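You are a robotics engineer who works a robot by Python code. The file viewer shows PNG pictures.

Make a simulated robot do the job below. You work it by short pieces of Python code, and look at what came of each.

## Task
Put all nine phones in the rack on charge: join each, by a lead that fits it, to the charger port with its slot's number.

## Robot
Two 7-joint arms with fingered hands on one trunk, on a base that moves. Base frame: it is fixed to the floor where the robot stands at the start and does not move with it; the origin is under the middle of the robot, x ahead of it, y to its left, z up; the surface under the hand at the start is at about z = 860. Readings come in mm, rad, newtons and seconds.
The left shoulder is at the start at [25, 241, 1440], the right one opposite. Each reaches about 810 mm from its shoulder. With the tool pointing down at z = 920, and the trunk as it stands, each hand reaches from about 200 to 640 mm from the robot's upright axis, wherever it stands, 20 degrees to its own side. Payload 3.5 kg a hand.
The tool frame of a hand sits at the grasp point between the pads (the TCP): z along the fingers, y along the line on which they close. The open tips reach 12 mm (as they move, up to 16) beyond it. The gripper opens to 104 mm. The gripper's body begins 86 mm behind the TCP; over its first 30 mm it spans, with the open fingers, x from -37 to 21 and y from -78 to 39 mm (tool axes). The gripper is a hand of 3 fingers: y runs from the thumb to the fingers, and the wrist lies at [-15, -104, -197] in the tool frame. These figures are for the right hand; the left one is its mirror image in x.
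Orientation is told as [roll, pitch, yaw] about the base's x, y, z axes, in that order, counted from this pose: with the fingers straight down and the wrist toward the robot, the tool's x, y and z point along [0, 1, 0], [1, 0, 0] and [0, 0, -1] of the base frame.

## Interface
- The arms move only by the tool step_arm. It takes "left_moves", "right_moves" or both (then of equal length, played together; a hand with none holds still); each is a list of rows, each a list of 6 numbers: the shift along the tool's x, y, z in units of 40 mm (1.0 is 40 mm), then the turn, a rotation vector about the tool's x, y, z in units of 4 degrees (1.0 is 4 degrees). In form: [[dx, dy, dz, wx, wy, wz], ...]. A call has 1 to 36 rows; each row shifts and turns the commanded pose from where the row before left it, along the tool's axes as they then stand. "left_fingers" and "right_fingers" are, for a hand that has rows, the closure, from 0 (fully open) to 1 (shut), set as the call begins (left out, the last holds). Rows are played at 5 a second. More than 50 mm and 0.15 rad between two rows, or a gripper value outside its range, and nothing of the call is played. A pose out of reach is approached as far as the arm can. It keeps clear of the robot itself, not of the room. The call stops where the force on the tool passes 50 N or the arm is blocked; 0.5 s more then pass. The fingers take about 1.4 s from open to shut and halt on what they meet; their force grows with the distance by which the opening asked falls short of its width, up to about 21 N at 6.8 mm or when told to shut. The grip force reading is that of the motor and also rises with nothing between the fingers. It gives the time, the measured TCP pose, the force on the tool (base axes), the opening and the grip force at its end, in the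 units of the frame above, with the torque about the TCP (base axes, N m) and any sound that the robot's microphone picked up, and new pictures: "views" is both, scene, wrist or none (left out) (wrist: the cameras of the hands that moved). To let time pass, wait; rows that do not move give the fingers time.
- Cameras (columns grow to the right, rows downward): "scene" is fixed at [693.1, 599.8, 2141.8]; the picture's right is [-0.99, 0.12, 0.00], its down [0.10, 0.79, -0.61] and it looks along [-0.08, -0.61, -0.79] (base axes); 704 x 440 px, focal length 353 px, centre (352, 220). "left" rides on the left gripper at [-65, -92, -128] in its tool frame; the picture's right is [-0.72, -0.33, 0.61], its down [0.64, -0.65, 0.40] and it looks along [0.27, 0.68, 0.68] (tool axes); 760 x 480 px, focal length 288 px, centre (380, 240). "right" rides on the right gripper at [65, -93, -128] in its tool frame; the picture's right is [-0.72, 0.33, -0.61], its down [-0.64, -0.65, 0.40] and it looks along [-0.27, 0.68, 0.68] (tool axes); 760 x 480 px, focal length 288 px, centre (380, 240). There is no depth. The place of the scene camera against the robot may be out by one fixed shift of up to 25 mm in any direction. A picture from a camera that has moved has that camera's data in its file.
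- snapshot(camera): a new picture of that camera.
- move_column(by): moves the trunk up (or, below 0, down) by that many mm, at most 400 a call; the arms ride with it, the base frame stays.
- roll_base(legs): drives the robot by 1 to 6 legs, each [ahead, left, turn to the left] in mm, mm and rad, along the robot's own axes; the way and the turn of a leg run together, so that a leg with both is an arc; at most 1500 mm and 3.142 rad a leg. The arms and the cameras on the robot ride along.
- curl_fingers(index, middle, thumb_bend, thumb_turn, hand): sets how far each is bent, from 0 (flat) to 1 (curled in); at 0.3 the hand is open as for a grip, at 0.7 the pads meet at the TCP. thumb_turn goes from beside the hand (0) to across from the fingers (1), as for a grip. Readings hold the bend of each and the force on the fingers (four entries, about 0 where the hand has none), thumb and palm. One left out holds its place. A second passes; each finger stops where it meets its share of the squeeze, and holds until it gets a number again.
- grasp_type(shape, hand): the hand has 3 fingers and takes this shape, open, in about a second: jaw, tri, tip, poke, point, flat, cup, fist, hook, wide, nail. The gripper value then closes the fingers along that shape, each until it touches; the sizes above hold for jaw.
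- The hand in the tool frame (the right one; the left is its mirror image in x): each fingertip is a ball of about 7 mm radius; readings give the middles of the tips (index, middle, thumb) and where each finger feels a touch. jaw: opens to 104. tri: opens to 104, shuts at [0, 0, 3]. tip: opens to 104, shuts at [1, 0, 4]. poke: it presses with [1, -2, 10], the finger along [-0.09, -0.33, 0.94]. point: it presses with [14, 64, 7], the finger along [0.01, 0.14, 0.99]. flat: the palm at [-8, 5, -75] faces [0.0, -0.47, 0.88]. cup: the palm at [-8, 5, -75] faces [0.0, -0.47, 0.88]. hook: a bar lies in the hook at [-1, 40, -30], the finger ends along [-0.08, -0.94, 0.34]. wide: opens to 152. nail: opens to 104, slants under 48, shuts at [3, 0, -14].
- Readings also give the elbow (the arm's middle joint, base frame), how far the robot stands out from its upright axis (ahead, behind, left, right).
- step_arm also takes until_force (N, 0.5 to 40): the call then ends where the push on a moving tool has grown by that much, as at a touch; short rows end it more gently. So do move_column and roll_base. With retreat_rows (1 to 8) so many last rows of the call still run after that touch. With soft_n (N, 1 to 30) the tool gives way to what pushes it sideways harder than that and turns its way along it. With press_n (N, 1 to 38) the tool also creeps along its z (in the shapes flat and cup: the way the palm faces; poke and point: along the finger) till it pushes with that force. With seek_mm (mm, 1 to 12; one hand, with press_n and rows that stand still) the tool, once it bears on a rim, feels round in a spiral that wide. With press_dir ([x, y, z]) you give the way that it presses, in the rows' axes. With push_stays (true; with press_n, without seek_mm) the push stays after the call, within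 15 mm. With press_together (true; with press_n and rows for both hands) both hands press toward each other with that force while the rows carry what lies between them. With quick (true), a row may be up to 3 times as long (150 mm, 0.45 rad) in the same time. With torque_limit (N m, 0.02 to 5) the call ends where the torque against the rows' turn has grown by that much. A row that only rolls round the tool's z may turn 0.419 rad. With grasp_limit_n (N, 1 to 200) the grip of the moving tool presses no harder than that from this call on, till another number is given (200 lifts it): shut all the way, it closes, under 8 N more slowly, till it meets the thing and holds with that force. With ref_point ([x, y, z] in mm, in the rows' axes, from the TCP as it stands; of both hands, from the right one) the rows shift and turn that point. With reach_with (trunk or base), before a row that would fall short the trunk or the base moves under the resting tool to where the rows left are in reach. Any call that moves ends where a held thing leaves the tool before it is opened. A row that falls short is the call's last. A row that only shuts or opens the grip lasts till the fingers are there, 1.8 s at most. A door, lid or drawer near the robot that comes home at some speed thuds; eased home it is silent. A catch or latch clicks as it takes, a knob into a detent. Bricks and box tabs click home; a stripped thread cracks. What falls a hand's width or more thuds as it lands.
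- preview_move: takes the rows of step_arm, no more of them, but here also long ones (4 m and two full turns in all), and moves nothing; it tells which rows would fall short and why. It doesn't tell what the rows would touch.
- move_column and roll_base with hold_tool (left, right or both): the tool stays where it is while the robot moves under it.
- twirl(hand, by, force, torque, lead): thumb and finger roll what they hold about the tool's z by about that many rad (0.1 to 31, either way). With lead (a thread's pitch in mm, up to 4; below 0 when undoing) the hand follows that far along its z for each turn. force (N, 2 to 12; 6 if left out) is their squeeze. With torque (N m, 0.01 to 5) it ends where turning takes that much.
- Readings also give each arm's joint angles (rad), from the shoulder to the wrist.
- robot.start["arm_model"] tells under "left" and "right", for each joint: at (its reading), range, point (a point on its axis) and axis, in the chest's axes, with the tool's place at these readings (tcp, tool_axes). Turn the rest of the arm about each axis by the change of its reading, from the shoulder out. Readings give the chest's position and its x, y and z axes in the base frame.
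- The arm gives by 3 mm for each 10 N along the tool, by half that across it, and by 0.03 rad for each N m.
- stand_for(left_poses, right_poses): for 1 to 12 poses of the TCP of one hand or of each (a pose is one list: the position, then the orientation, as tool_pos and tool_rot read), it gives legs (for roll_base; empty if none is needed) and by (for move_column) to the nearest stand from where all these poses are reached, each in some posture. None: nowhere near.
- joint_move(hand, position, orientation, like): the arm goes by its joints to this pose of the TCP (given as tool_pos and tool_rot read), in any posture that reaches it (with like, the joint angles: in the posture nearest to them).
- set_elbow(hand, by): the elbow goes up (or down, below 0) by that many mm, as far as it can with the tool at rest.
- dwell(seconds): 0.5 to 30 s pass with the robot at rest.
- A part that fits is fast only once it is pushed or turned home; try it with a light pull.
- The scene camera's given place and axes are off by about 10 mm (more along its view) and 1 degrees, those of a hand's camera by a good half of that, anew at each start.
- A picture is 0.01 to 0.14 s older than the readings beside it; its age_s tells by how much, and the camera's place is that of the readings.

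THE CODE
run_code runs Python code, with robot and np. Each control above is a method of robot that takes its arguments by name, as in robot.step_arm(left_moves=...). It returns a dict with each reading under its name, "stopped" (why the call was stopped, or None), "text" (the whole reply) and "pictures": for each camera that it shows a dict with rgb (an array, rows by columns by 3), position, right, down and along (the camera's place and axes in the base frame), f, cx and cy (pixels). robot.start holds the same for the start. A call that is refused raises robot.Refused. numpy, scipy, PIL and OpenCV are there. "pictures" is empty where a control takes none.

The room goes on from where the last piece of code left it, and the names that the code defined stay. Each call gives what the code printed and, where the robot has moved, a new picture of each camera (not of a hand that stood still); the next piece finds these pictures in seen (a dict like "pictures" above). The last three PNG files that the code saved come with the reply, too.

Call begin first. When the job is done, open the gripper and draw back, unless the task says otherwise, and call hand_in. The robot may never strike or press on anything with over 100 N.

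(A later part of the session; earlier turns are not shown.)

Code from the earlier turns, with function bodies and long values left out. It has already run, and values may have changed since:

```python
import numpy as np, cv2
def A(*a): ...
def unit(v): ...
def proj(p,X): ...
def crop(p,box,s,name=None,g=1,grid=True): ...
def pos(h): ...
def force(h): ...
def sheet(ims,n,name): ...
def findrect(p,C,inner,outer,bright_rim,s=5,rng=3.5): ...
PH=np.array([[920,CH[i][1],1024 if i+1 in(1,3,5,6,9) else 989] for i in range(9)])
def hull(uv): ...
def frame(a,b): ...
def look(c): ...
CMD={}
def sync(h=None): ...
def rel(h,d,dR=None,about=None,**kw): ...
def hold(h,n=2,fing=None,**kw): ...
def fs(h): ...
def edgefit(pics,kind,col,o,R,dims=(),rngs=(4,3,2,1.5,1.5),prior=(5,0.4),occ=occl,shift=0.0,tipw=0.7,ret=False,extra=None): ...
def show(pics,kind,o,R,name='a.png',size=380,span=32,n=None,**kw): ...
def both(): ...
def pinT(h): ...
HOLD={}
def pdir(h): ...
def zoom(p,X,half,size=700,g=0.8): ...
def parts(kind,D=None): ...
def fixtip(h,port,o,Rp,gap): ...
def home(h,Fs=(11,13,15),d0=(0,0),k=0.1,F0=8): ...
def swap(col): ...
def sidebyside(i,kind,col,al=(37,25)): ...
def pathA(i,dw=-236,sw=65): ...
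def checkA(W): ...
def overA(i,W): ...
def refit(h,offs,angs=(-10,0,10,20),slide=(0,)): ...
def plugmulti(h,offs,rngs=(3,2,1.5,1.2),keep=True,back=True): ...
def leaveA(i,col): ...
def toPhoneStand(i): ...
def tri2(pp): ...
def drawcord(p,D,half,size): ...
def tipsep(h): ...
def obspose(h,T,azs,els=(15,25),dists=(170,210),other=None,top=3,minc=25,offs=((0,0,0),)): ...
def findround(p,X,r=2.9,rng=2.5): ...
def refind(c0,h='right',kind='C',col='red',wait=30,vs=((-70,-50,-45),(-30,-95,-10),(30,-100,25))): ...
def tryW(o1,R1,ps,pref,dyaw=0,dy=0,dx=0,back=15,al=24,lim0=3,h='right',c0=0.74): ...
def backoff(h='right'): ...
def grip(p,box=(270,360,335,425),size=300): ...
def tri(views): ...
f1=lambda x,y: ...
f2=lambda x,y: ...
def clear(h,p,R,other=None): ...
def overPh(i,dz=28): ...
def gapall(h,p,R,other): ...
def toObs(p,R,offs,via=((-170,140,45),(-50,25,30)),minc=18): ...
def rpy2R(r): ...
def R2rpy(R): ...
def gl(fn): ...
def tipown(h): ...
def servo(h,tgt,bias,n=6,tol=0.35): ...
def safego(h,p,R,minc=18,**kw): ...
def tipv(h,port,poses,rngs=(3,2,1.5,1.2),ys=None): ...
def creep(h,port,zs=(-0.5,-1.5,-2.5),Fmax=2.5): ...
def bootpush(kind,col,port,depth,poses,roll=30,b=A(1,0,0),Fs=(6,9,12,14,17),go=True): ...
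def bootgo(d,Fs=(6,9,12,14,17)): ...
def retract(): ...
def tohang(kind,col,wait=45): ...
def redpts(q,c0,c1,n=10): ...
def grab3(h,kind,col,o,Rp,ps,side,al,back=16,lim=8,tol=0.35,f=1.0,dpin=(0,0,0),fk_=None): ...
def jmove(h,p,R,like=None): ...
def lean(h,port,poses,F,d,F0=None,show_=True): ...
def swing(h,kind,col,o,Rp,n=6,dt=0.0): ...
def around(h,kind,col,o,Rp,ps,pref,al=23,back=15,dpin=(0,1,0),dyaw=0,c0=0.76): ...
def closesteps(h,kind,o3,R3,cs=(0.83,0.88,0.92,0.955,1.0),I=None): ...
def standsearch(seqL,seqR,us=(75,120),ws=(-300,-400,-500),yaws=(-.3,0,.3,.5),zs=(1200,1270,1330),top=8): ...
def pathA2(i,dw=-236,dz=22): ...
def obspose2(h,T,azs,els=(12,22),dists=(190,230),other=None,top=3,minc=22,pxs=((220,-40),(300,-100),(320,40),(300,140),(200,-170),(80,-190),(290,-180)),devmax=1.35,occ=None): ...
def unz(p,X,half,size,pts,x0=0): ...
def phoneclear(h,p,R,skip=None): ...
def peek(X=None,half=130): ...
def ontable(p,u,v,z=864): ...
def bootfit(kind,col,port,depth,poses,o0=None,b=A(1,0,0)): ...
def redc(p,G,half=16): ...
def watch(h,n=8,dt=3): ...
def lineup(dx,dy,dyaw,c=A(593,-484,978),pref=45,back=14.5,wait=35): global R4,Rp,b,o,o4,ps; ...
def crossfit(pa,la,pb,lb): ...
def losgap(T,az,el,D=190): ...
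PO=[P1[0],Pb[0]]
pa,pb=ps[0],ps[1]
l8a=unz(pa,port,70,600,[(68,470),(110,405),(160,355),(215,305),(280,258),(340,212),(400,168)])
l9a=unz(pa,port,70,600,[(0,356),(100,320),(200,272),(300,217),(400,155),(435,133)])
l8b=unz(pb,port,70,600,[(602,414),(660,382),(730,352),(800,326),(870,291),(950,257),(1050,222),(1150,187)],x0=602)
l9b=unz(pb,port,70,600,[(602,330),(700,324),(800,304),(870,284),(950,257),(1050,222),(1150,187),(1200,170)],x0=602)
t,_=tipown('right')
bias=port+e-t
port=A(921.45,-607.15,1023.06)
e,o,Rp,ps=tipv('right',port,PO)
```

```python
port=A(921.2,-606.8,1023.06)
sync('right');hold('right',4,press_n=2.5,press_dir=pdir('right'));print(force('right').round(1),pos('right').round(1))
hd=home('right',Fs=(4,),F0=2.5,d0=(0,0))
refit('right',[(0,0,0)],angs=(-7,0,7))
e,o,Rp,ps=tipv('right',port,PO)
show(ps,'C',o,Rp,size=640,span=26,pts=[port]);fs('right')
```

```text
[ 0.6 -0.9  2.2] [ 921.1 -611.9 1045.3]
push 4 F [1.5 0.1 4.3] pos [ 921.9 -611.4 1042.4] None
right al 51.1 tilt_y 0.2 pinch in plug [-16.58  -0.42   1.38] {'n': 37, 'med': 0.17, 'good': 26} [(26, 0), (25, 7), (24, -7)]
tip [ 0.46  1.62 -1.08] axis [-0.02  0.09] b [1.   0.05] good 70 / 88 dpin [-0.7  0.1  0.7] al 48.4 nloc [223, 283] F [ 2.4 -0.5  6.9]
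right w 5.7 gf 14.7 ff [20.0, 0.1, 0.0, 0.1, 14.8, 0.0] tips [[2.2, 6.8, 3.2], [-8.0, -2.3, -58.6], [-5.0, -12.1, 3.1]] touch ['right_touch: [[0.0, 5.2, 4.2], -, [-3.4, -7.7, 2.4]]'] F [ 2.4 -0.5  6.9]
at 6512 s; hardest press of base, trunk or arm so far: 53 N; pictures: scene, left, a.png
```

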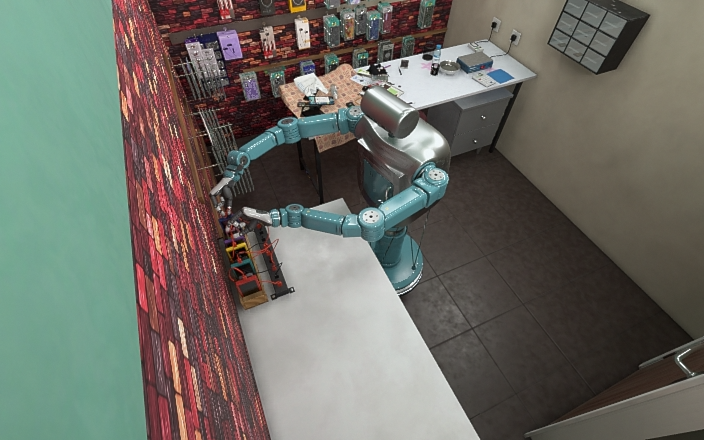

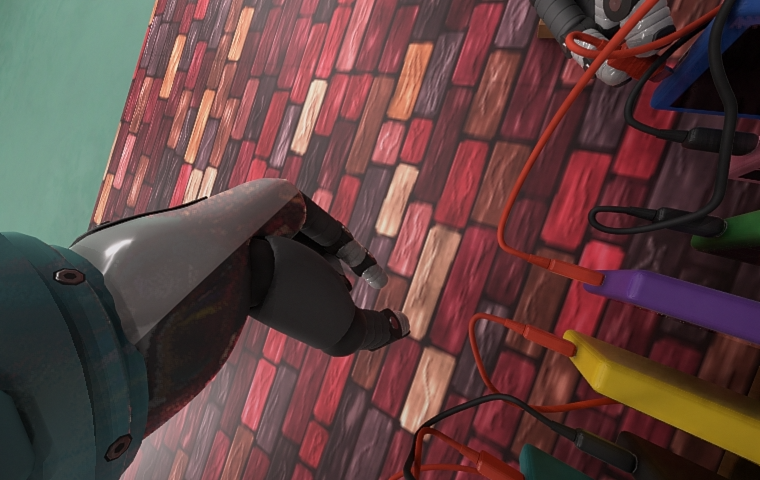

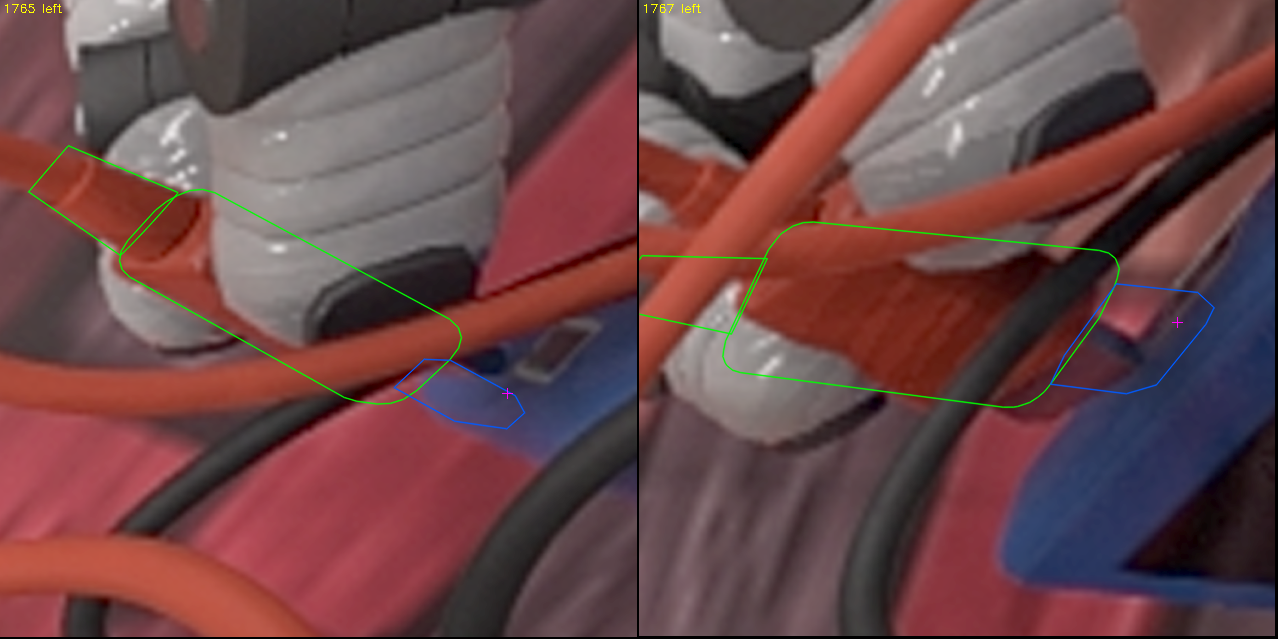

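```python
hold('right',3,1.0,grasp_limit_n=9);fs('right')
V=[look('left')];safego('left',*PO[0]);V.append(look('left'));me=look('right');V.append(me)
res=[]
for tu in (0.2,0.35,0.5):
    for du in (4,7):
        ax=unit(A(tu,0,-1));o0=A(921.3+du,-609.5,1030.5)
        try:
            o2,R2,i2=edgefit(V,'C','red',o0,frame(ax,(1,0,0)),prior=(3,0.15),rngs=(6,4,3,2,1.5,1.2));res.append((i2['good'],o2,R2,i2))
        except Exception as ex:print(ex)
res.sort(key=lambda x:-x[0])
for g,o2,R2,i2 in res:print(g,o2.round(1),R2[:,0].round(2),R2[:,1].round(2),i2['n'])
g,o2,R2,i2=res[0];show(V,'C',o2,R2,size=520,span=30,pts=[port])
print(findrect(V[1],PH[8],(8.6,2.9),(10.2,4.4),True,rng=3))
```

```text
right w 5.2 gf 9.3 ff [15.1, 0.0, 0.1, 0.0, 10.4, 0.0] tips [[2.4, 8.5, 4.0], [-8.0, -2.3, -58.6], [-4.8, -11.7, 3.0]] touch ['right_touch: [[0.2, 5.0, 5.0], -, [-1.3, -7.3, 1.8]]'] F [2.1 1.  6.2]
105 [ 928.8 -608.1 1030.2] [ 0.43  0.05 -0.9 ] [0.9  0.1  0.43] 146
104 [ 928.9 -608.1 1030.2] [ 0.43  0.05 -0.9 ] [0.9  0.09 0.44] 144
103 [ 928.9 -608.1 1030.2] [ 0.43  0.05 -0.9 ] [0.9  0.09 0.44] 143
102 [ 928.9 -608.1 1030.2] [ 0.43  0.05 -0.9 ] [0.9  0.09 0.44] 142
102 [ 928.9 -608.1 1030.2] [ 0.43  0.05 -0.9 ] [0.9  0.09 0.44] 142
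75 [ 929.9 -608.2 1029.9] [ 0.16  0.07 -0.99] [0.98 0.09 0.16] 105
(array([ 919.24, -610.23, 1023.06]), np.float32(0.6773212))
at 6516 s; hardest press of base, trunk or arm so far: 53 N; pictures: scene, left, a.png
```

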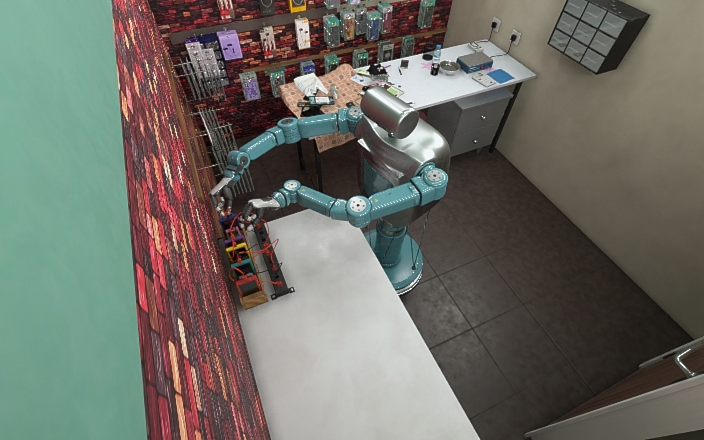

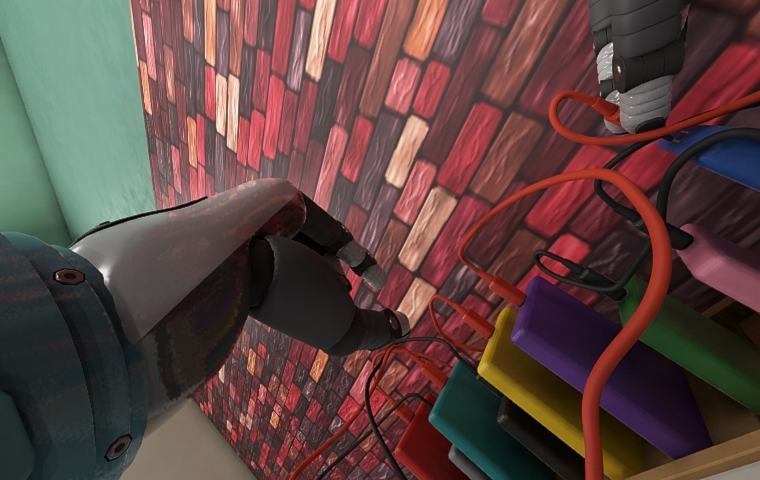

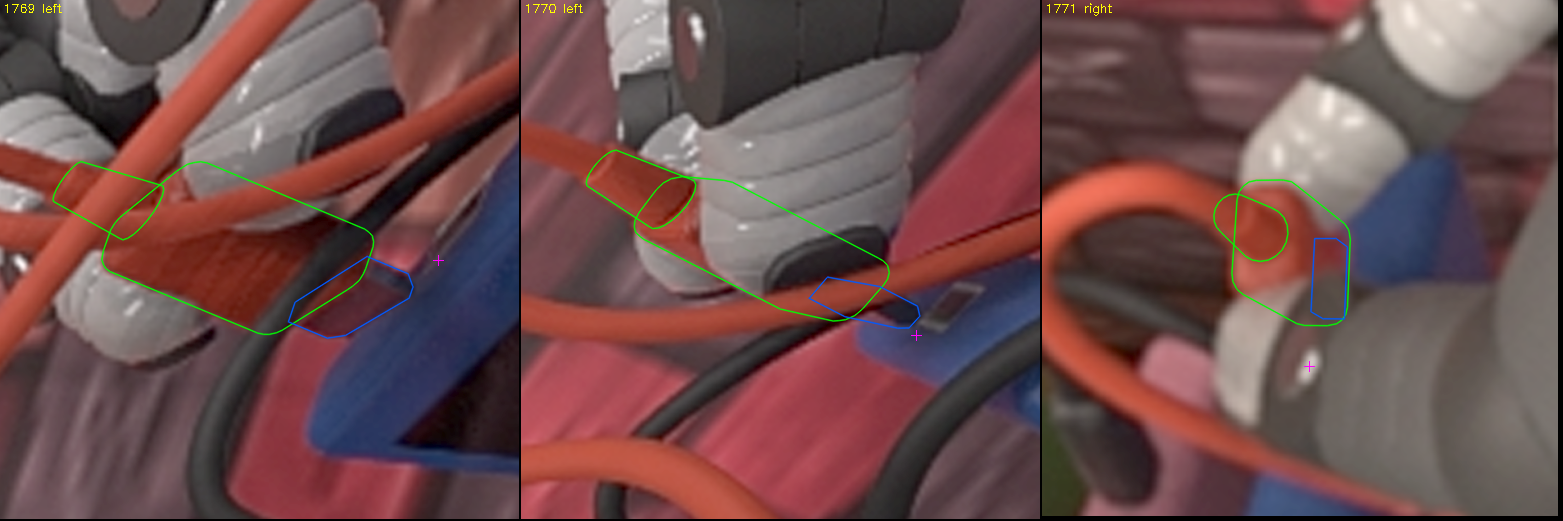

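```python
hold('right',3,1.0,grasp_limit_n=6.5);fs('right')
for k in range(5):
    rel('right',(0.8,0,1.3),tail=2);fs('right')
    if force('right')[2]<0.8:break
a,b=both()
sheet([zoom(a,port+A(0,0,15),70,600),zoom(b,port+A(0,0,15),70,600)],2,'a.png')
```

```text
right w 4.3 gf 6.5 ff [12.2, 0.0, 0.0, 0.0, 7.7, 0.1] tips [[2.4, 8.5, 4.0], [-8.0, -2.3, -58.6], [-4.3, -11.8, 2.7]] touch ['right_touch: [[0.2, 5.6, 4.0], -, [-2.4, -8.3, 2.0]]'] F [1.8 0.1 5.6]
right w 5.4 gf 6.5 ff [10.9, 0.0, 0.0, 0.0, 7.6, 0.1] tips [[2.4, 8.5, 4.0], [-8.0, -2.3, -58.6], [-4.3, -11.8, 2.7]] touch ['right_touch: [[1.6, 5.2, 4.3], -, [-1.7, -7.4, 1.7]]'] F [1.2 0.8 5. ]
right w 5.4 gf 6.7 ff [10.3, 0.0, 0.0, 0.0, 7.6, 0.0] tips [[2.4, 8.5, 4.0], [-8.0, -2.3, -58.6], [-4.3, -11.8, 2.7]] touch ['right_touch: [[1.5, 5.1, 3.9], -, [-1.9, -7.6, 2.0]]'] F [ 0.9 -0.3  5.1]
right w 5.4 gf 6.4 ff [9.1, 0.0, 0.0, 0.0, 7.6, 0.0] tips [[2.4, 8.5, 4.0], [-8.0, -2.3, -58.6], [-4.3, -11.8, 2.7]] touch ['right_touch: [[0.8, 4.9, 3.7], -, [-1.9, -6.9, 3.0]]'] F [1.  0.3 2.1]
right w 5.4 gf 2.9 ff [4.3, 0.0, 0.0, 0.0, 3.3, 0.1] tips [[0.9, 8.4, 3.6], [-9.1, -3.5, -56.2], [-2.9, -13.2, 3.5]] touch ['right_touch: [[0.1, 4.2, 4.0], -, [-1.9, -7.3, 3.4]]'] F [0.6 1.  2. ]
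right w 5.4 gf 2.8 ff [3.5, 0.0, 0.0, 0.1, 3.6, 0.0] tips [[0.9, 8.4, 3.6], [-7.9, -3.4, -53.7], [-1.1, -12.4, 2.9]] touch ['right_touch: [[1.5, 5.0, 3.6], -, [0.7, -7.0, 2.8]]'] F [-0.2 -1.  -0.1]
at 6521 s; hardest press of base, trunk or arm so far: 53 N; pictures: scene, a.png
```

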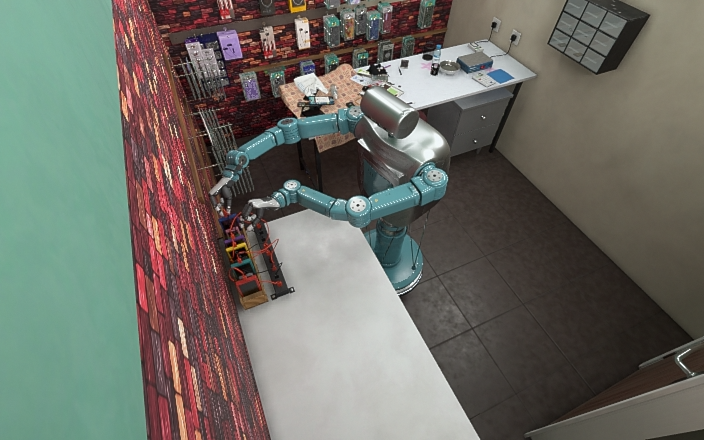

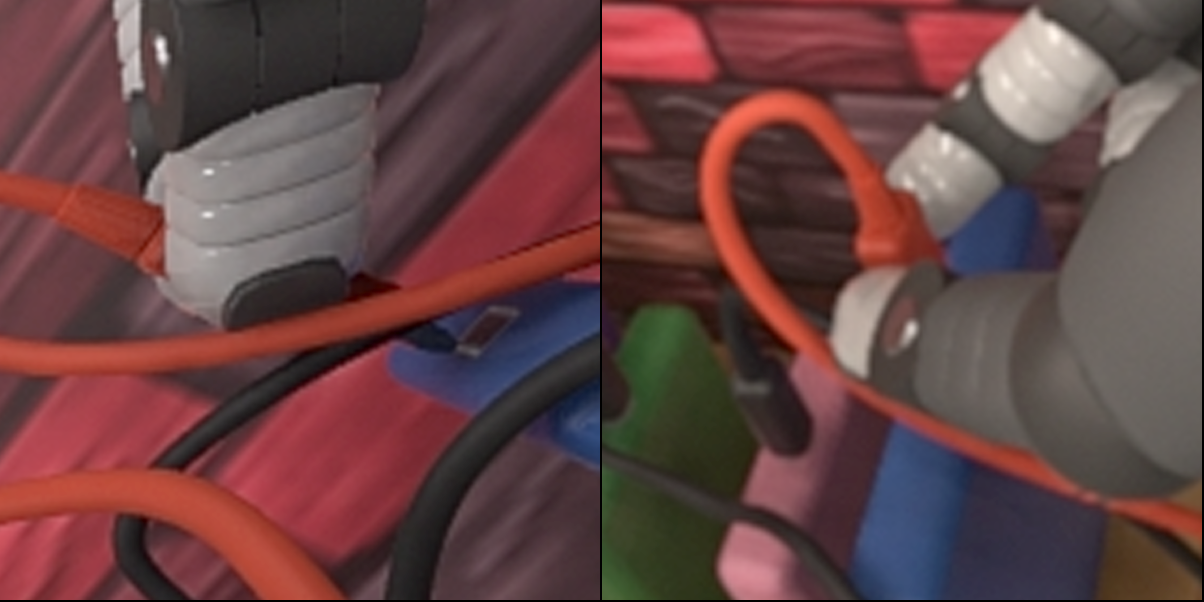

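```python
hold('right',3,1.0,grasp_limit_n=10);fs('right')
def widefit(o0s,tus=(0,0.15)):
    V=[]
    poses=PO if np.linalg.norm(CMD['left'][0]-PO[0][0])<np.linalg.norm(CMD['left'][0]-PO[1][0]) else PO[::-1]
    for p_,R_ in poses:
        if np.linalg.norm(CMD['left'][0]-p_)>3:safego('left',p_,R_)
        V.append(look('left'))
    me=look('right');V.append(me);res=[]
    for tu in tus:
        for o0 in o0s:
            try:
                o2,R2,i2=edgefit(V,'C','red',o0,frame(unit(A(tu,0,-1)),(1,0,0)),prior=(3,0.15),rngs=(6,4,3,2,1.5,1.2));res.append((i2['good'],o2,R2,i2))
            except Exception as ex:print(ex)
    res.sort(key=lambda x:-x[0])
    for g,o2,R2,i2 in res[:4]:print(g,o2.round(1),R2[:,0].round(2),R2[:,1].round(2),i2['n'])
    g,o2,R2,i2=res[0];return o2,R2,V
o2,R2,V=widefit([A(927,-607.5,1031),A(925,-607.5,1032.5),A(929,-607.5,1032)])
show(V,'C',o2,R2,size=520,span=30,pts=[PH[8]])
for q in V[:2]:print(findrect(q,PH[8],(8.6,2.9),(10.2,4.4),True,rng=3.5))
```

```text
right w 3.8 gf 4.5 ff [5.0, 0.0, 0.1, 0.0, 5.2, 0.0] tips [[1.3, 8.4, 5.2], [-8.2, -3.2, -54.9], [-1.1, -12.4, 2.9]] touch ['right_touch: [[1.2, 5.3, 5.0], -, [-1.3, -6.9, 3.1]]'] F [0.1 0.2 0.6]
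82 [ 926.1 -607.9 1031.6] [ 0.09 -0.05 -1.  ] [1.   0.01 0.09] 119
81 [ 926.1 -607.9 1031.6] [ 0.09 -0.05 -0.99] [1.   0.01 0.09] 109
73 [ 926.2 -607.9 1031.3] [ 0.06 -0.05 -1.  ] [1.   0.   0.06] 123
72 [ 926.  -607.9 1031.2] [ 0.08 -0.05 -1.  ] [ 1.   -0.    0.09] 116
(array([ 919.54, -610.33, 1023.06]), np.float32(0.64771163))
(array([ 919.34, -610.13, 1023.06]), np.float32(0.45752874))
at 6524 s; hardest press of base, trunk or arm so far: 53 N; pictures: scene, left, a.png
```

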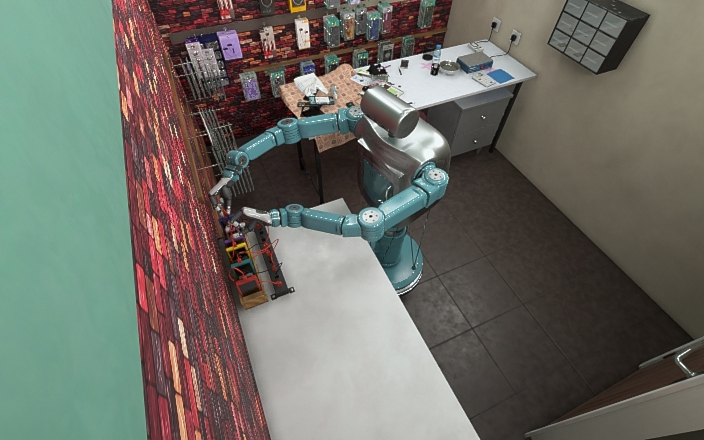

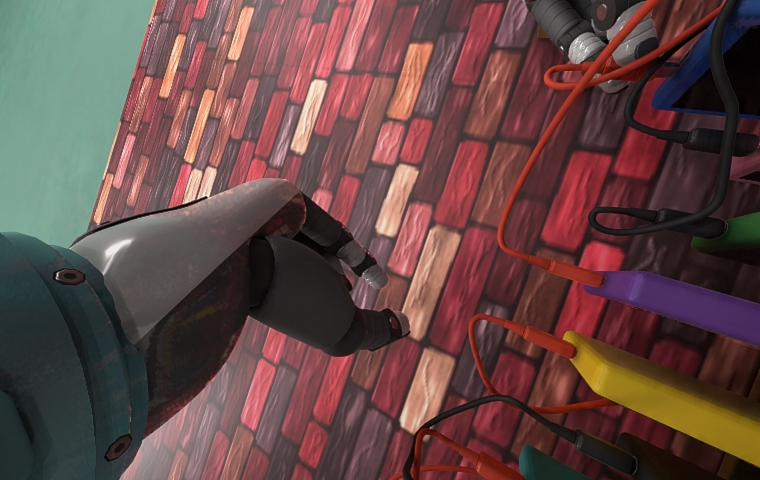

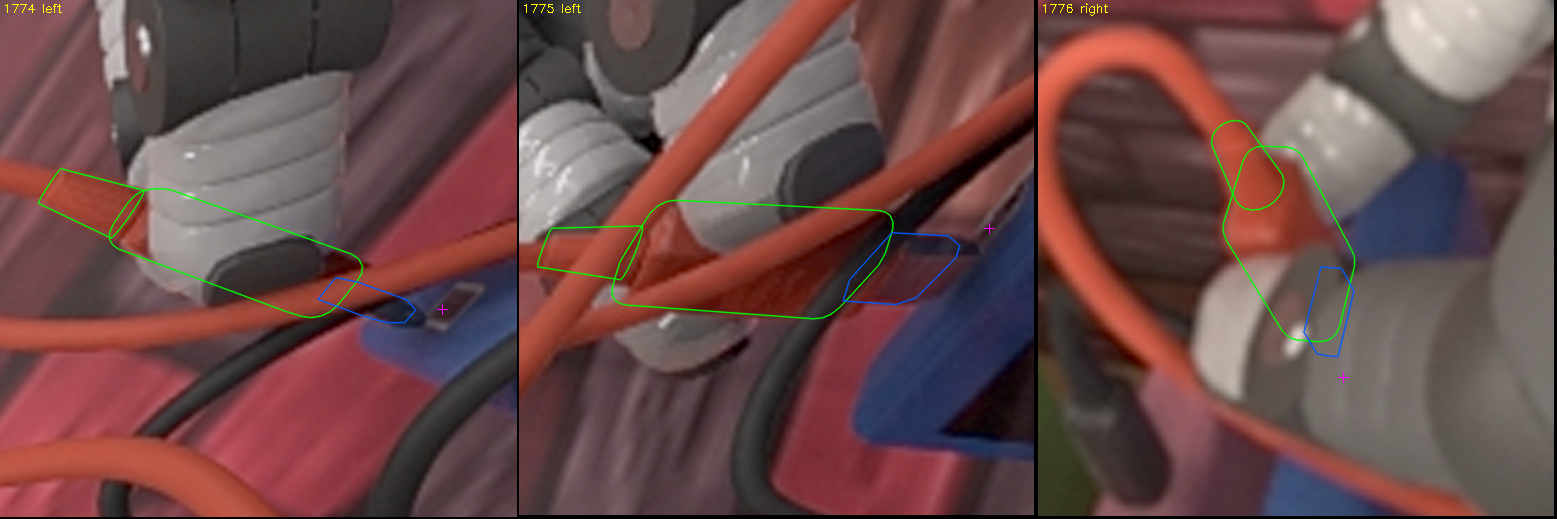

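```python
rel('right',(0,0,2.0),tail=3)
o2,R2,V=widefit([A(926.3,-607.9,1031.6),A(926.3,-607.9,1030.8),A(926.3,-607.9,1032.5)],tus=(0.05,0.1))
show(V,'C',o2,R2,size=560,span=26,pts=[A(919.4,-610.2,1023.06)])
for q in V[:2]:print(findrect(q,A(920,-610,1023.06),(8.6,2.9),(10.2,4.4),True,rng=3.5))
fs('right')
```

```text
119 [ 925.4 -607.3 1032.3] [ 0.05 -0.04 -1.  ] [1.   0.01 0.05] 147
119 [ 925.4 -607.3 1032.3] [ 0.05 -0.04 -1.  ] [1.   0.01 0.05] 147
119 [ 925.4 -607.4 1032.3] [ 0.05 -0.04 -1.  ] [1.   0.01 0.05] 147
118 [ 925.4 -607.3 1032.3] [ 0.05 -0.04 -1.  ] [1.   0.01 0.05] 146
(array([ 919.5 , -610.1 , 1023.06]), np.float32(0.60445637))
(array([ 919.3 , -610.3 , 1023.06]), np.float32(0.73047346))
right w 3.8 gf 4.1 ff [5.1, 0.0, 0.0, 0.0, 5.2, 0.0] tips [[1.3, 8.4, 5.2], [-8.2, -3.2, -54.9], [-1.1, -12.4, 2.9]] touch ['right_touch: [[1.2, 4.5, 5.5], -, [-1.1, -6.9, 2.8]]'] F [-0.5 -0.5 -0.7]
at 6527 s; hardest press of base, trunk or arm so far: 53 N; pictures: scene, left, a.png
```

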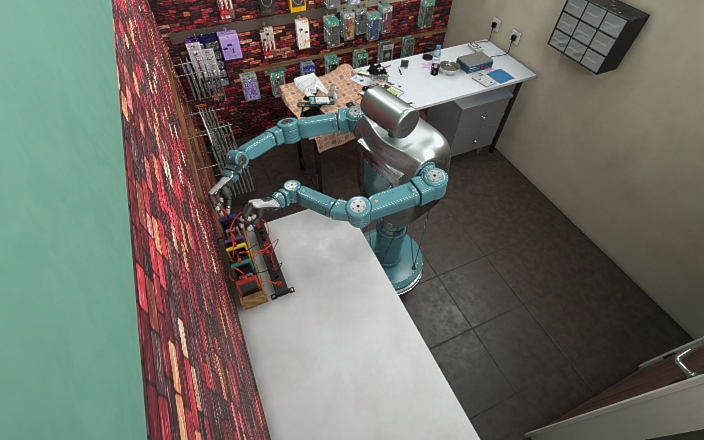

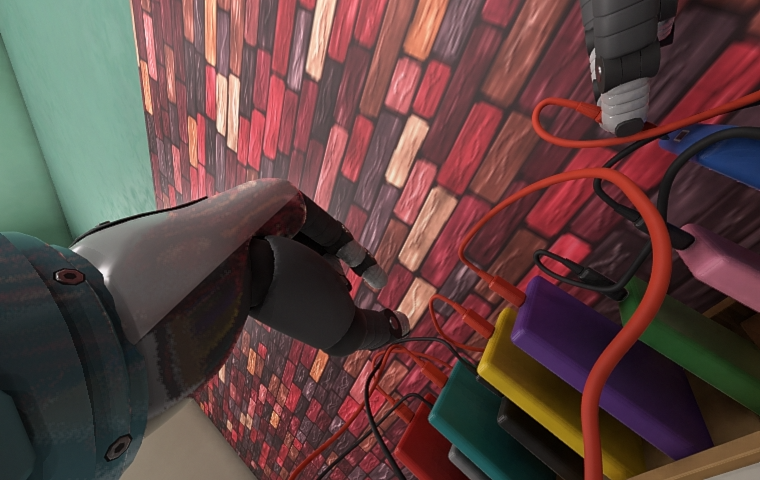

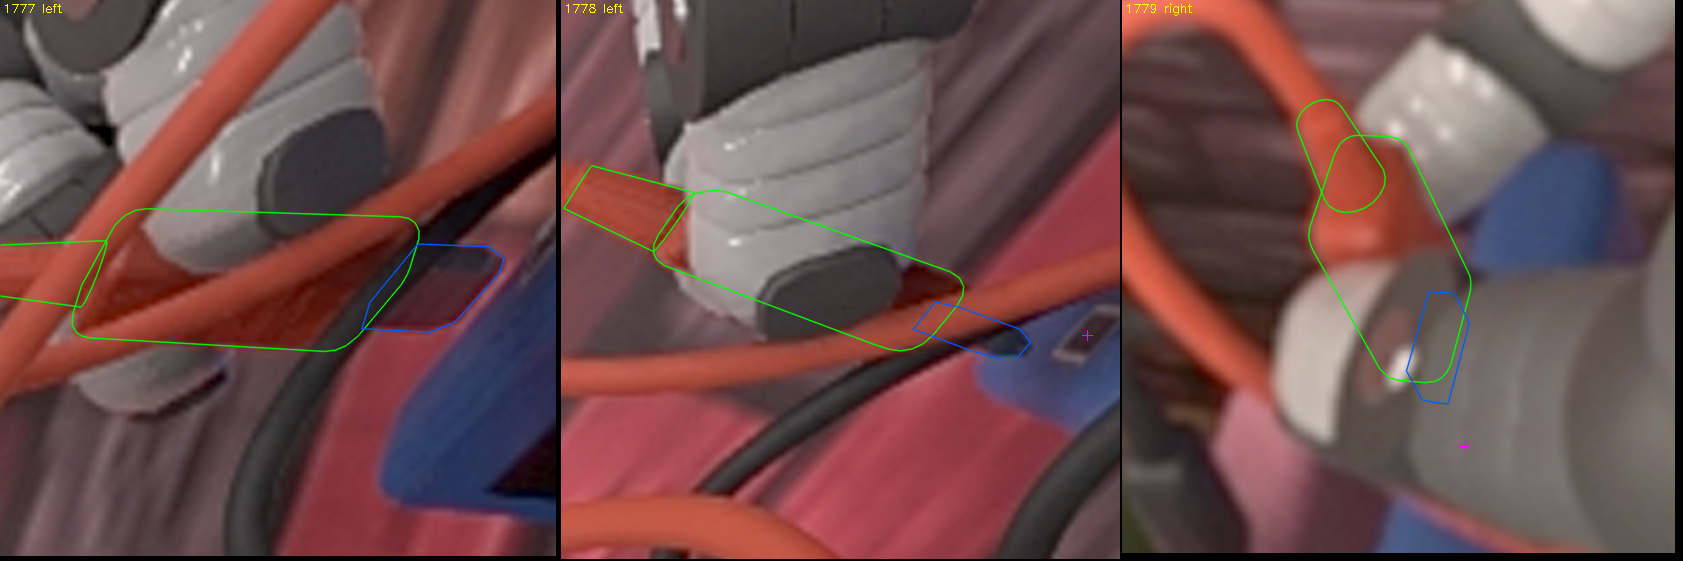

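```python
vt=V[2]['vt'];H=HOLD['right'];H['o']=vt[1].T@(o2-vt[0]);H['R']=vt[1].T@R2
print('pinch in plug',H['R'].T@(pinT('right')-H['o']))
port=A(919.4,-610.2,1023.06)
hold('right',2,1.0,grasp_limit_n=9.5)
fixtip('right',port,o2,R2,2.0)
e,o,Rp,ps=tipv('right',port,PO)
for q in ps:print(findrect(q,port,(8.6,2.9),(10.2,4.4),True,rng=4))
show(ps,'C',o,Rp,size=640,span=26,pts=[port]);fs('right')
```

```text
pinch in plug [-15.26  -0.49   1.16]
tip [0.77 0.87 3.35] axis [-0.02  0.02] b [1.   0.02] good 120 / 159 dpin [ 0.2 -0.3  0.1] al 54.8 nloc [213, 286] F [-0.4 -0.1  0.5]
(array([ 919.8 , -610.4 , 1023.06]), np.float32(0.73023695))
(array([ 919.6 , -610.2 , 1023.06]), np.float32(0.643714))
right w 3.8 gf 4.7 ff [5.2, 0.0, 0.0, 0.1, 5.2, 0.1] tips [[1.3, 8.4, 5.2], [-8.2, -3.2, -54.9], [-1.1, -12.4, 2.9]] touch ['right_touch: [[0.7, 4.9, 5.1], -, [-0.8, -6.9, 2.6]]'] F [-0.4 -0.1  0.5]
at 6531 s; hardest press of base, trunk or arm so far: 53 N; pictures: scene, right, left, a.png
```

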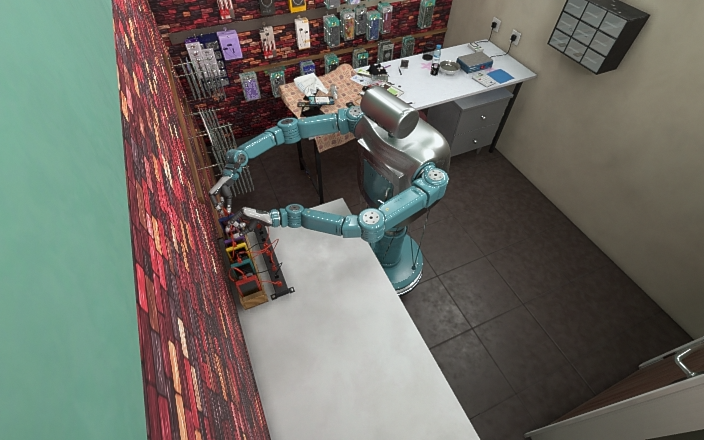

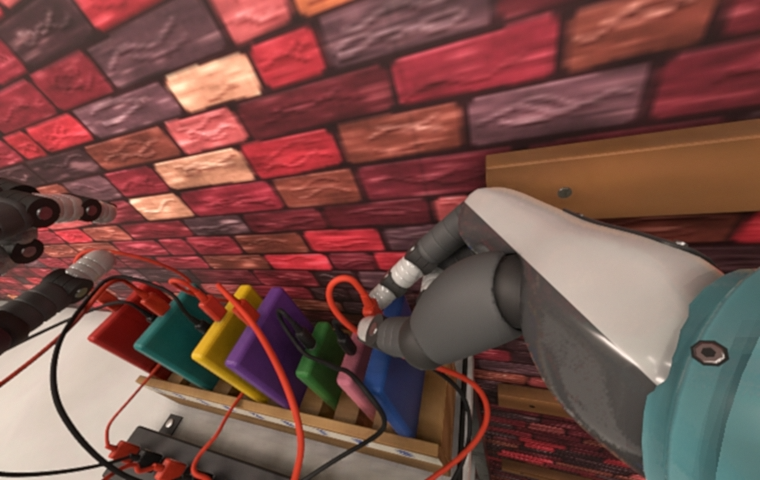

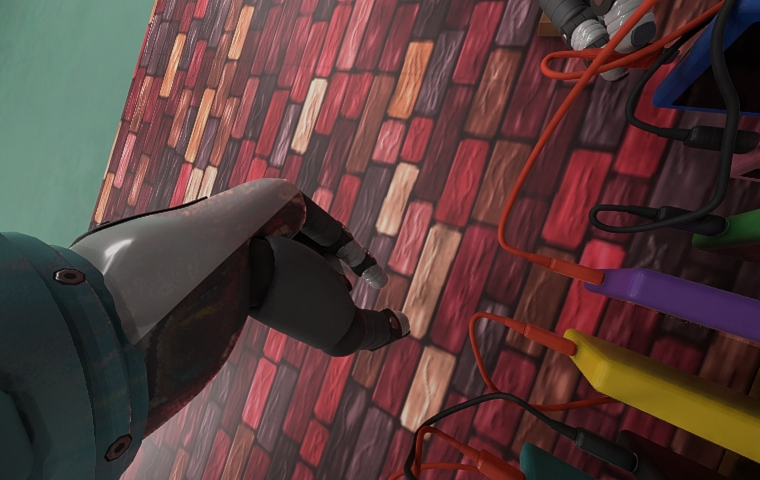

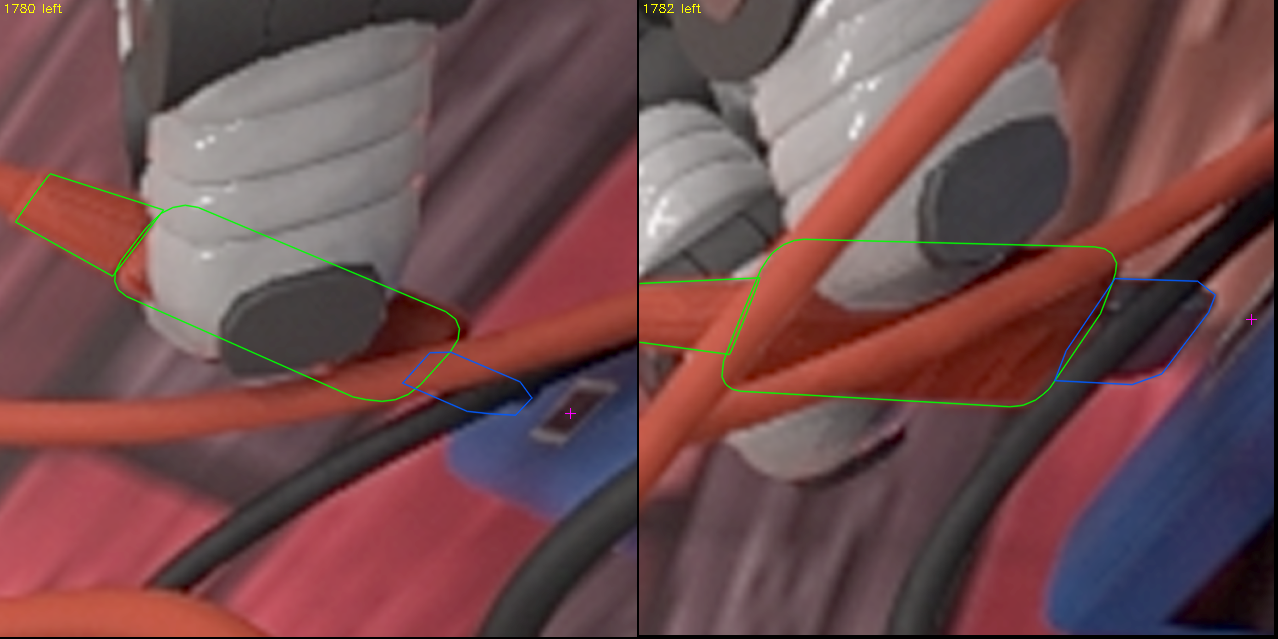

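```python
def unshow(p,o,R,size,span,pts,x0=0):
    c=proj(p,o-R[:,0]*8);hw=span*p['f']/((o-p['position'])@p['along']);s=size/(2*hw);X0,Y0=int(c[0]-hw),int(c[1]-hw)
    return [(X0+(u-x0)/s,Y0+v/s) for u,v in pts]
f8=unshow(ps[0],o,Rp,640,26,[(160,588),(230,530),(300,483),(380,438),(450,402),(520,372),(580,347),(635,326)])
s8=unshow(ps[1],o,Rp,640,26,[(920,590),(960,515),(1010,440),(1070,375),(1130,320),(1190,268),(1270,200)],x0=639)
[print(x) for x in crossfit(ps[0],f8,ps[1],s8)]
f9=unshow(ps[0],o,Rp,640,26,[(0,423),(100,423),(200,413),(300,395),(400,371),(500,346),(635,310)])
s9=unshow(ps[1],o,Rp,640,26,[(800,385),(900,340),(1000,290),(1100,240),(1200,183),(1270,143)],x0=639)
print();[print(x) for x in crossfit(ps[0],f9,ps[1],s9)]
```

```text
(array([ 920.8, -587.4, 1037.3]), np.float64(0.1))
(array([ 916.2, -591.1, 1037.3]), np.float64(0.1))
(array([ 914.5, -596.4, 1036.1]), np.float64(0.1))
(array([ 914.7, -601.9, 1033.9]), np.float64(0.1))
(array([ 915.5, -607.1, 1031.3]), np.float64(0.1))
(array([ 914.8, -610.8, 1028.9]), np.float64(0.1))
(array([ 913.4, -615.2, 1026. ]), np.float64(0.2))

(array([ 909.7, -596.7, 1051.6]), np.float64(0.2))
(array([ 908.7, -600. , 1046.3]), np.float64(0.3))
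(array([ 907.9, -603.6, 1041.2]), np.float64(0.0))
(array([ 908.3, -608. , 1036.2]), np.float64(0.2))
(array([ 908. , -612.2, 1031.6]), np.float64(0.2))
(array([ 908. , -615.4, 1028.5]), np.float64(0.3))
at 6531 s; hardest press of base, trunk or arm so far: 53 N; pictures: none, as the robot has not moved
```

```python
port=A(919.7,-610.3,1023.06)
t,_=tipown('right');bias=A(919.4,-610.2,1023.06)+e-t;print(bias)
for du,dz in ((-5,1.8),(-11,1.5),(-15,1.3),(-8,1.1),(-2,1.0),(2.5,0.9),(2.5,0.8),(0,0.9)):
    t,_=tipown('right');d=port+A(du,0.5,dz)-(t+bias);r=rel('right',d,step_mm=1.2,tail=2);t,_=tipown('right');print((t+bias-port).round(2),force('right').round(1),round(tipsep('right'),1))
    if np.linalg.norm(force('right'))>2.5:break
e,o,Rp,ps=tipv('right',port,PO)
for q in ps:print(findrect(q,port+A(0,1.5,0),(8.6,2.9),(10.2,4.4),True,rng=4))
show(ps,'C',o,Rp,size=640,span=26,pts=[port]);fs('right')
```

```text
[ 0.03 -0.01 -0.03]
[-6.92  0.55  0.67] [ 0.6 -0.5 -0.1] 21.1
[-9.82  0.37  0.93] [ 0.7 -0.1  0.3] 21.1
[-15.67   0.51   1.92] [-0.3 -0.6  0.6] 21.1
[-7.54  1.23  1.3 ] [ 1.1 -0.8 -0.5] 21.1
[-2.48  0.52  1.02] [ 0.4  0.2 -0.7] 21.1
[ 3.97 -0.38  1.24] [0.2 0.2 0. ] 21.1
[2.09 0.63 0.98] [ 0.9 -0.7 -0.3] 21.1
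[0.33 0.84 1.29] [-0.1 -0.6 -0.5] 21.1
tip [ 1.05 -0.26  1.21] axis [ 0.   -0.02] b [ 1. -0.] good 94 / 148 dpin [-0.2  0.3 -0.2] al 56.7 nloc [282, 224] F [-0.1  0.5  0.4]
(array([ 919.7 , -610.  , 1023.06]), np.float32(0.5697509))
(array([ 919.5 , -610.4 , 1023.06]), np.float32(0.5898182))
right w 3.8 gf 4.0 ff [5.2, 0.0, 0.1, 0.0, 5.2, 0.0] tips [[1.3, 8.4, 5.2], [-8.2, -3.2, -54.9], [-1.1, -12.4, 2.9]] touch ['right_touch: [[0.4, 5.2, 5.6], -, [-1.5, -6.3, 3.3]]'] F [-0.1  0.5  0.4]
at 6544 s; hardest press of base, trunk or arm so far: 53 N; pictures: scene, left, a.png
```

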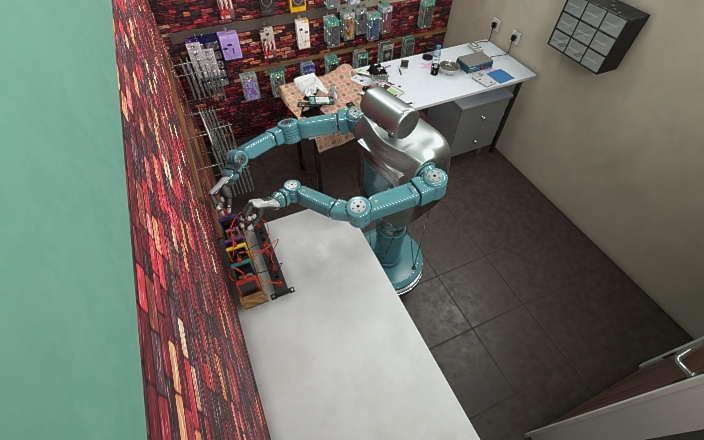

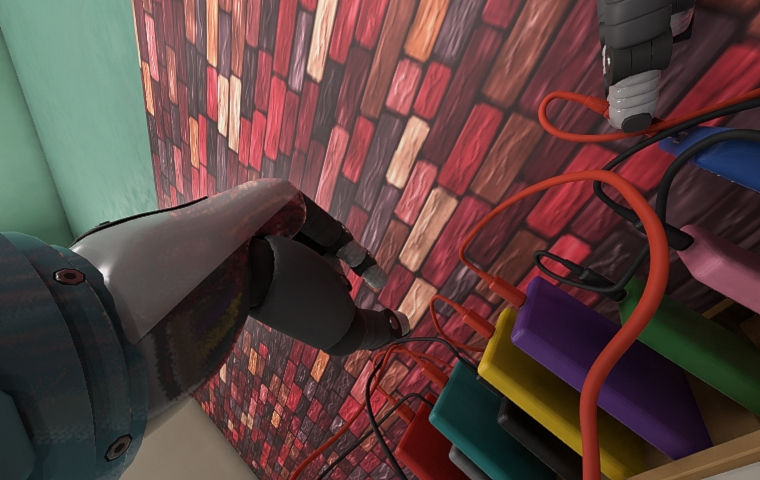

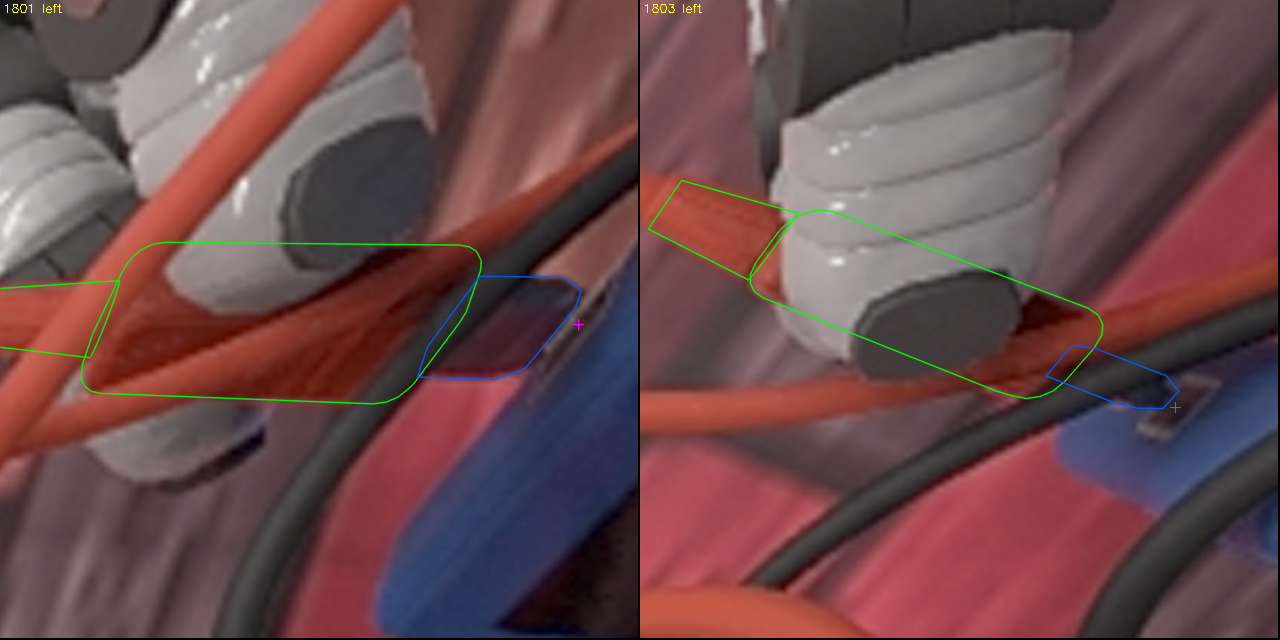

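```python
f8=unshow(ps[1],o,Rp,640,26,[(760,580),(830,522),(900,476),(980,437),(1050,405),(1120,375),(1200,343),(1275,312)],x0=640)
s8=unshow(ps[0],o,Rp,640,26,[(250,590),(290,510),(345,435),(400,375),(460,312),(520,257),(580,207),(635,165)])
[print(x) for x in crossfit(ps[1],f8,ps[0],s8)];print(o)
```

```text
(array([ 925.5, -590.4, 1036.7]), np.float64(0.1))
(array([ 917.7, -592.7, 1037.2]), np.float64(0.2))
(array([ 916.3, -598.2, 1035.7]), np.float64(0.2))
(array([ 914.6, -602.1, 1033.9]), np.float64(0.0))
(array([ 912.3, -605.7, 1032.1]), np.float64(0.1))
(array([ 911.6, -609.6, 1029.9]), np.float64(0.2))
(array([ 910.6, -612.8, 1027.7]), np.float64(0.3))
(array([ 910.7, -616.1, 1025.4]), np.float64(0.0))
[ 920.73 -610.44 1030.87]
at 6544 s; hardest press of base, trunk or arm so far: 53 N; pictures: none, as the robot has not moved
```

```python
t,_=tipown('right');bias=port+e-t;print(bias)
port=A(919.6,-610.2,1023.06)
servo('right',port+A(0,0,0.8),bias,tol=0.3,n=5)
creep('right',port-bias,Fmax=1.8)
e,o,Rp,ps=tipv('right',port,PO)
for q in ps:print(findrect(q,port,(8.6,2.9),(10.2,4.4),True,rng=4))
show(ps,'C',o,Rp,size=640,span=24,pts=[port]);fs('right')
```

```text
[-0.04  0.04 -0.02]
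  servo [ 1.09 -0.31  0.45] [-0.1  0.5  0.4]
  servo [-0.74 -0.68 -0.21] [ 0.4 -0.2  0.4]
  servo [-0.22  0.78 -0.18] [-0.8  1.1  0.5]
  servo [-0.57 -0.3  -0.12] [ 0.6 -0.4  0.3]
  servo [ 0.65  0.43 -0.18] [-1.   0.2  0. ]
  creep [-0.13  0.1   0.34] [-0.5 -0.4  0.7]
  creep [-0.51 -0.09 -1.08] [ 0.4 -0.1  2. ]
tip [ 0.12  0.52 -0.37] axis [-0.01  0.  ] b [ 1.   -0.04] good 87 / 110 dpin [ 0.7  0.7 -0.2] al 55.5 nloc [215, 292] F [-0.1 -1.4  1.4]
(array([ 920.  , -609.4 , 1023.06]), np.float32(0.5275544))
(array([ 920.4 , -609.4 , 1023.06]), np.float32(0.44362476))
right w 3.2 gf 3.7 ff [5.4, 0.0, 0.0, 0.0, 5.5, 0.0] tips [[1.0, 9.7, 5.1], [-7.5, -2.8, -57.4], [0.8, -12.1, 3.3]] touch ['right_touch: [[0.5, 5.1, 5.1], -, [0.4, -7.2, 3.6]]'] F [-0.1 -1.4  1.4]
at 6553 s; hardest press of base, trunk or arm so far: 53 N; pictures: scene, left, a.png
```

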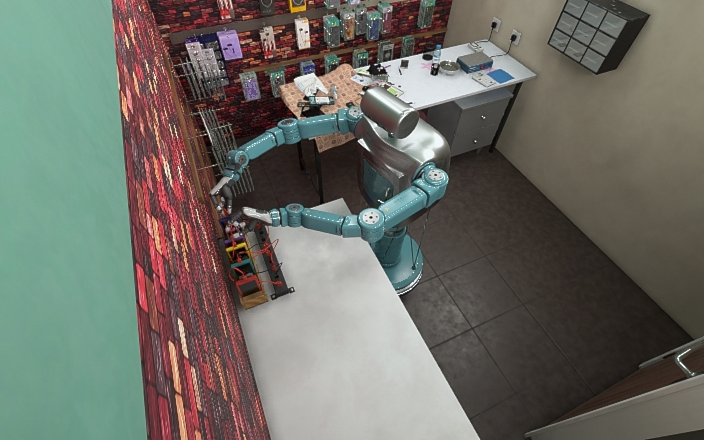

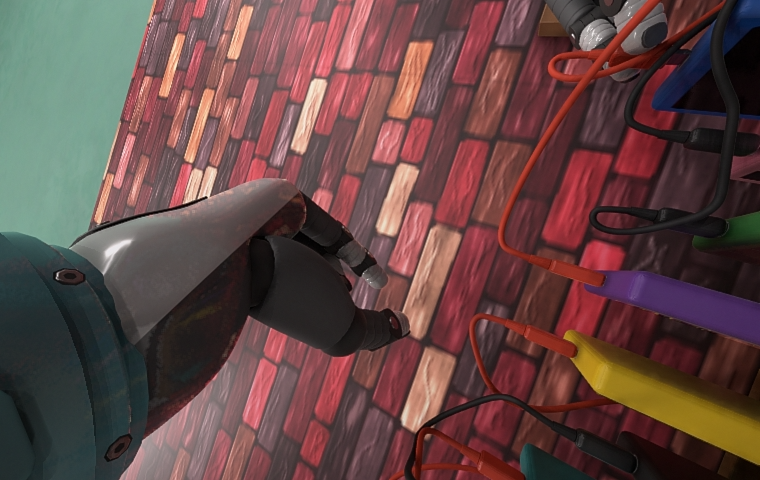

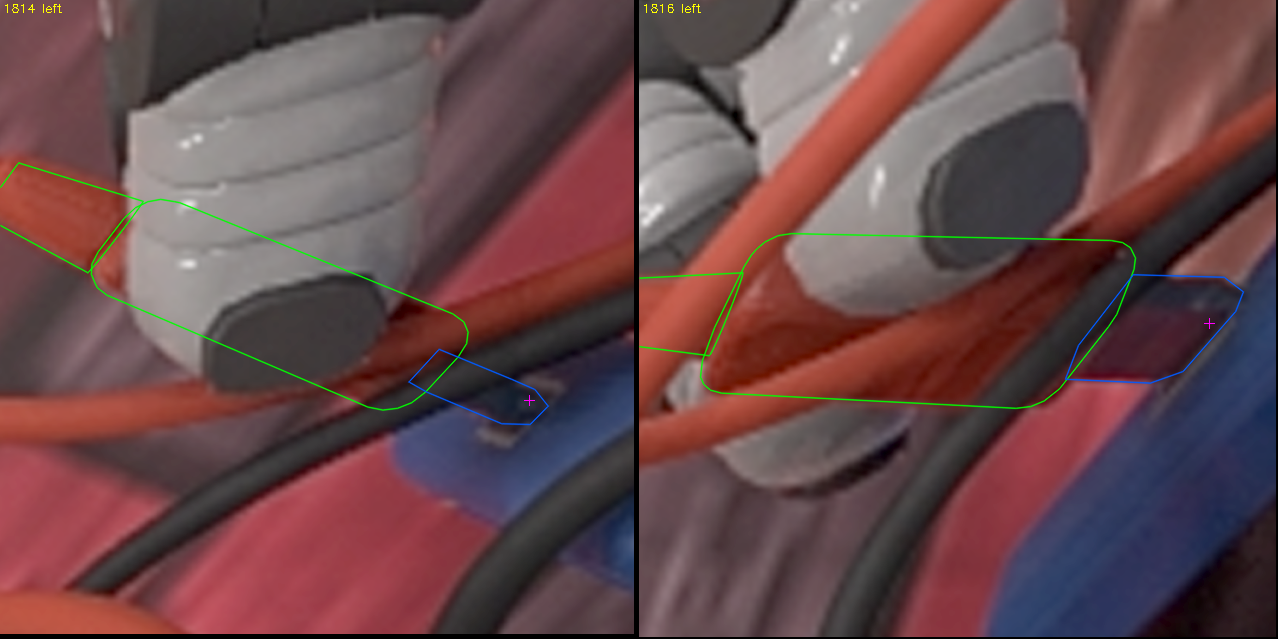

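```python
def portcrop(q,C,o,Rp,half=11,size=640,g=0.55):
    c=proj(q,C);hw=half*q['f']/((C-q['position'])@q['along']);s=size/(2*hw);x0,y0=int(c[0]-hw),int(c[1]-hw);n=int(2*hw)+1
    im=crop(q,(x0,y0,x0+n,y0+n),s,g=g,grid=False);im2=im.copy()
    for (a_,b_),col in (((5.1,2.2),(255,255,0)),):
        P_=np.array([C+A(sx*a_,sy*b_,0) for sx,sy in ((1,1),(1,-1),(-1,-1),(-1,1))]);h=(proj(q,P_)-(x0,y0))*s;cv2.polylines(im2,[np.round(h*16).astype(np.int32)],True,col,1,cv2.LINE_AA,4)
    x=parts('C',None)[1];h=(hull(proj(q,o+x@Rp.T))-(x0,y0))*s;cv2.polylines(im2,[np.round(h*16).astype(np.int32)],True,(0,255,255),1,cv2.LINE_AA,4)
    return im,im2
C_=A(920.0,-609.4,1023.06)
ims=[portcrop(q,C_,o,Rp,size=480) for q in ps]
sheet([ims[0][0],ims[1][0],ims[0][1],ims[1][1]],2,'a.png')
```

```text
at 6553 s; hardest press of base, trunk or arm so far: 53 N; pictures: a.png
```

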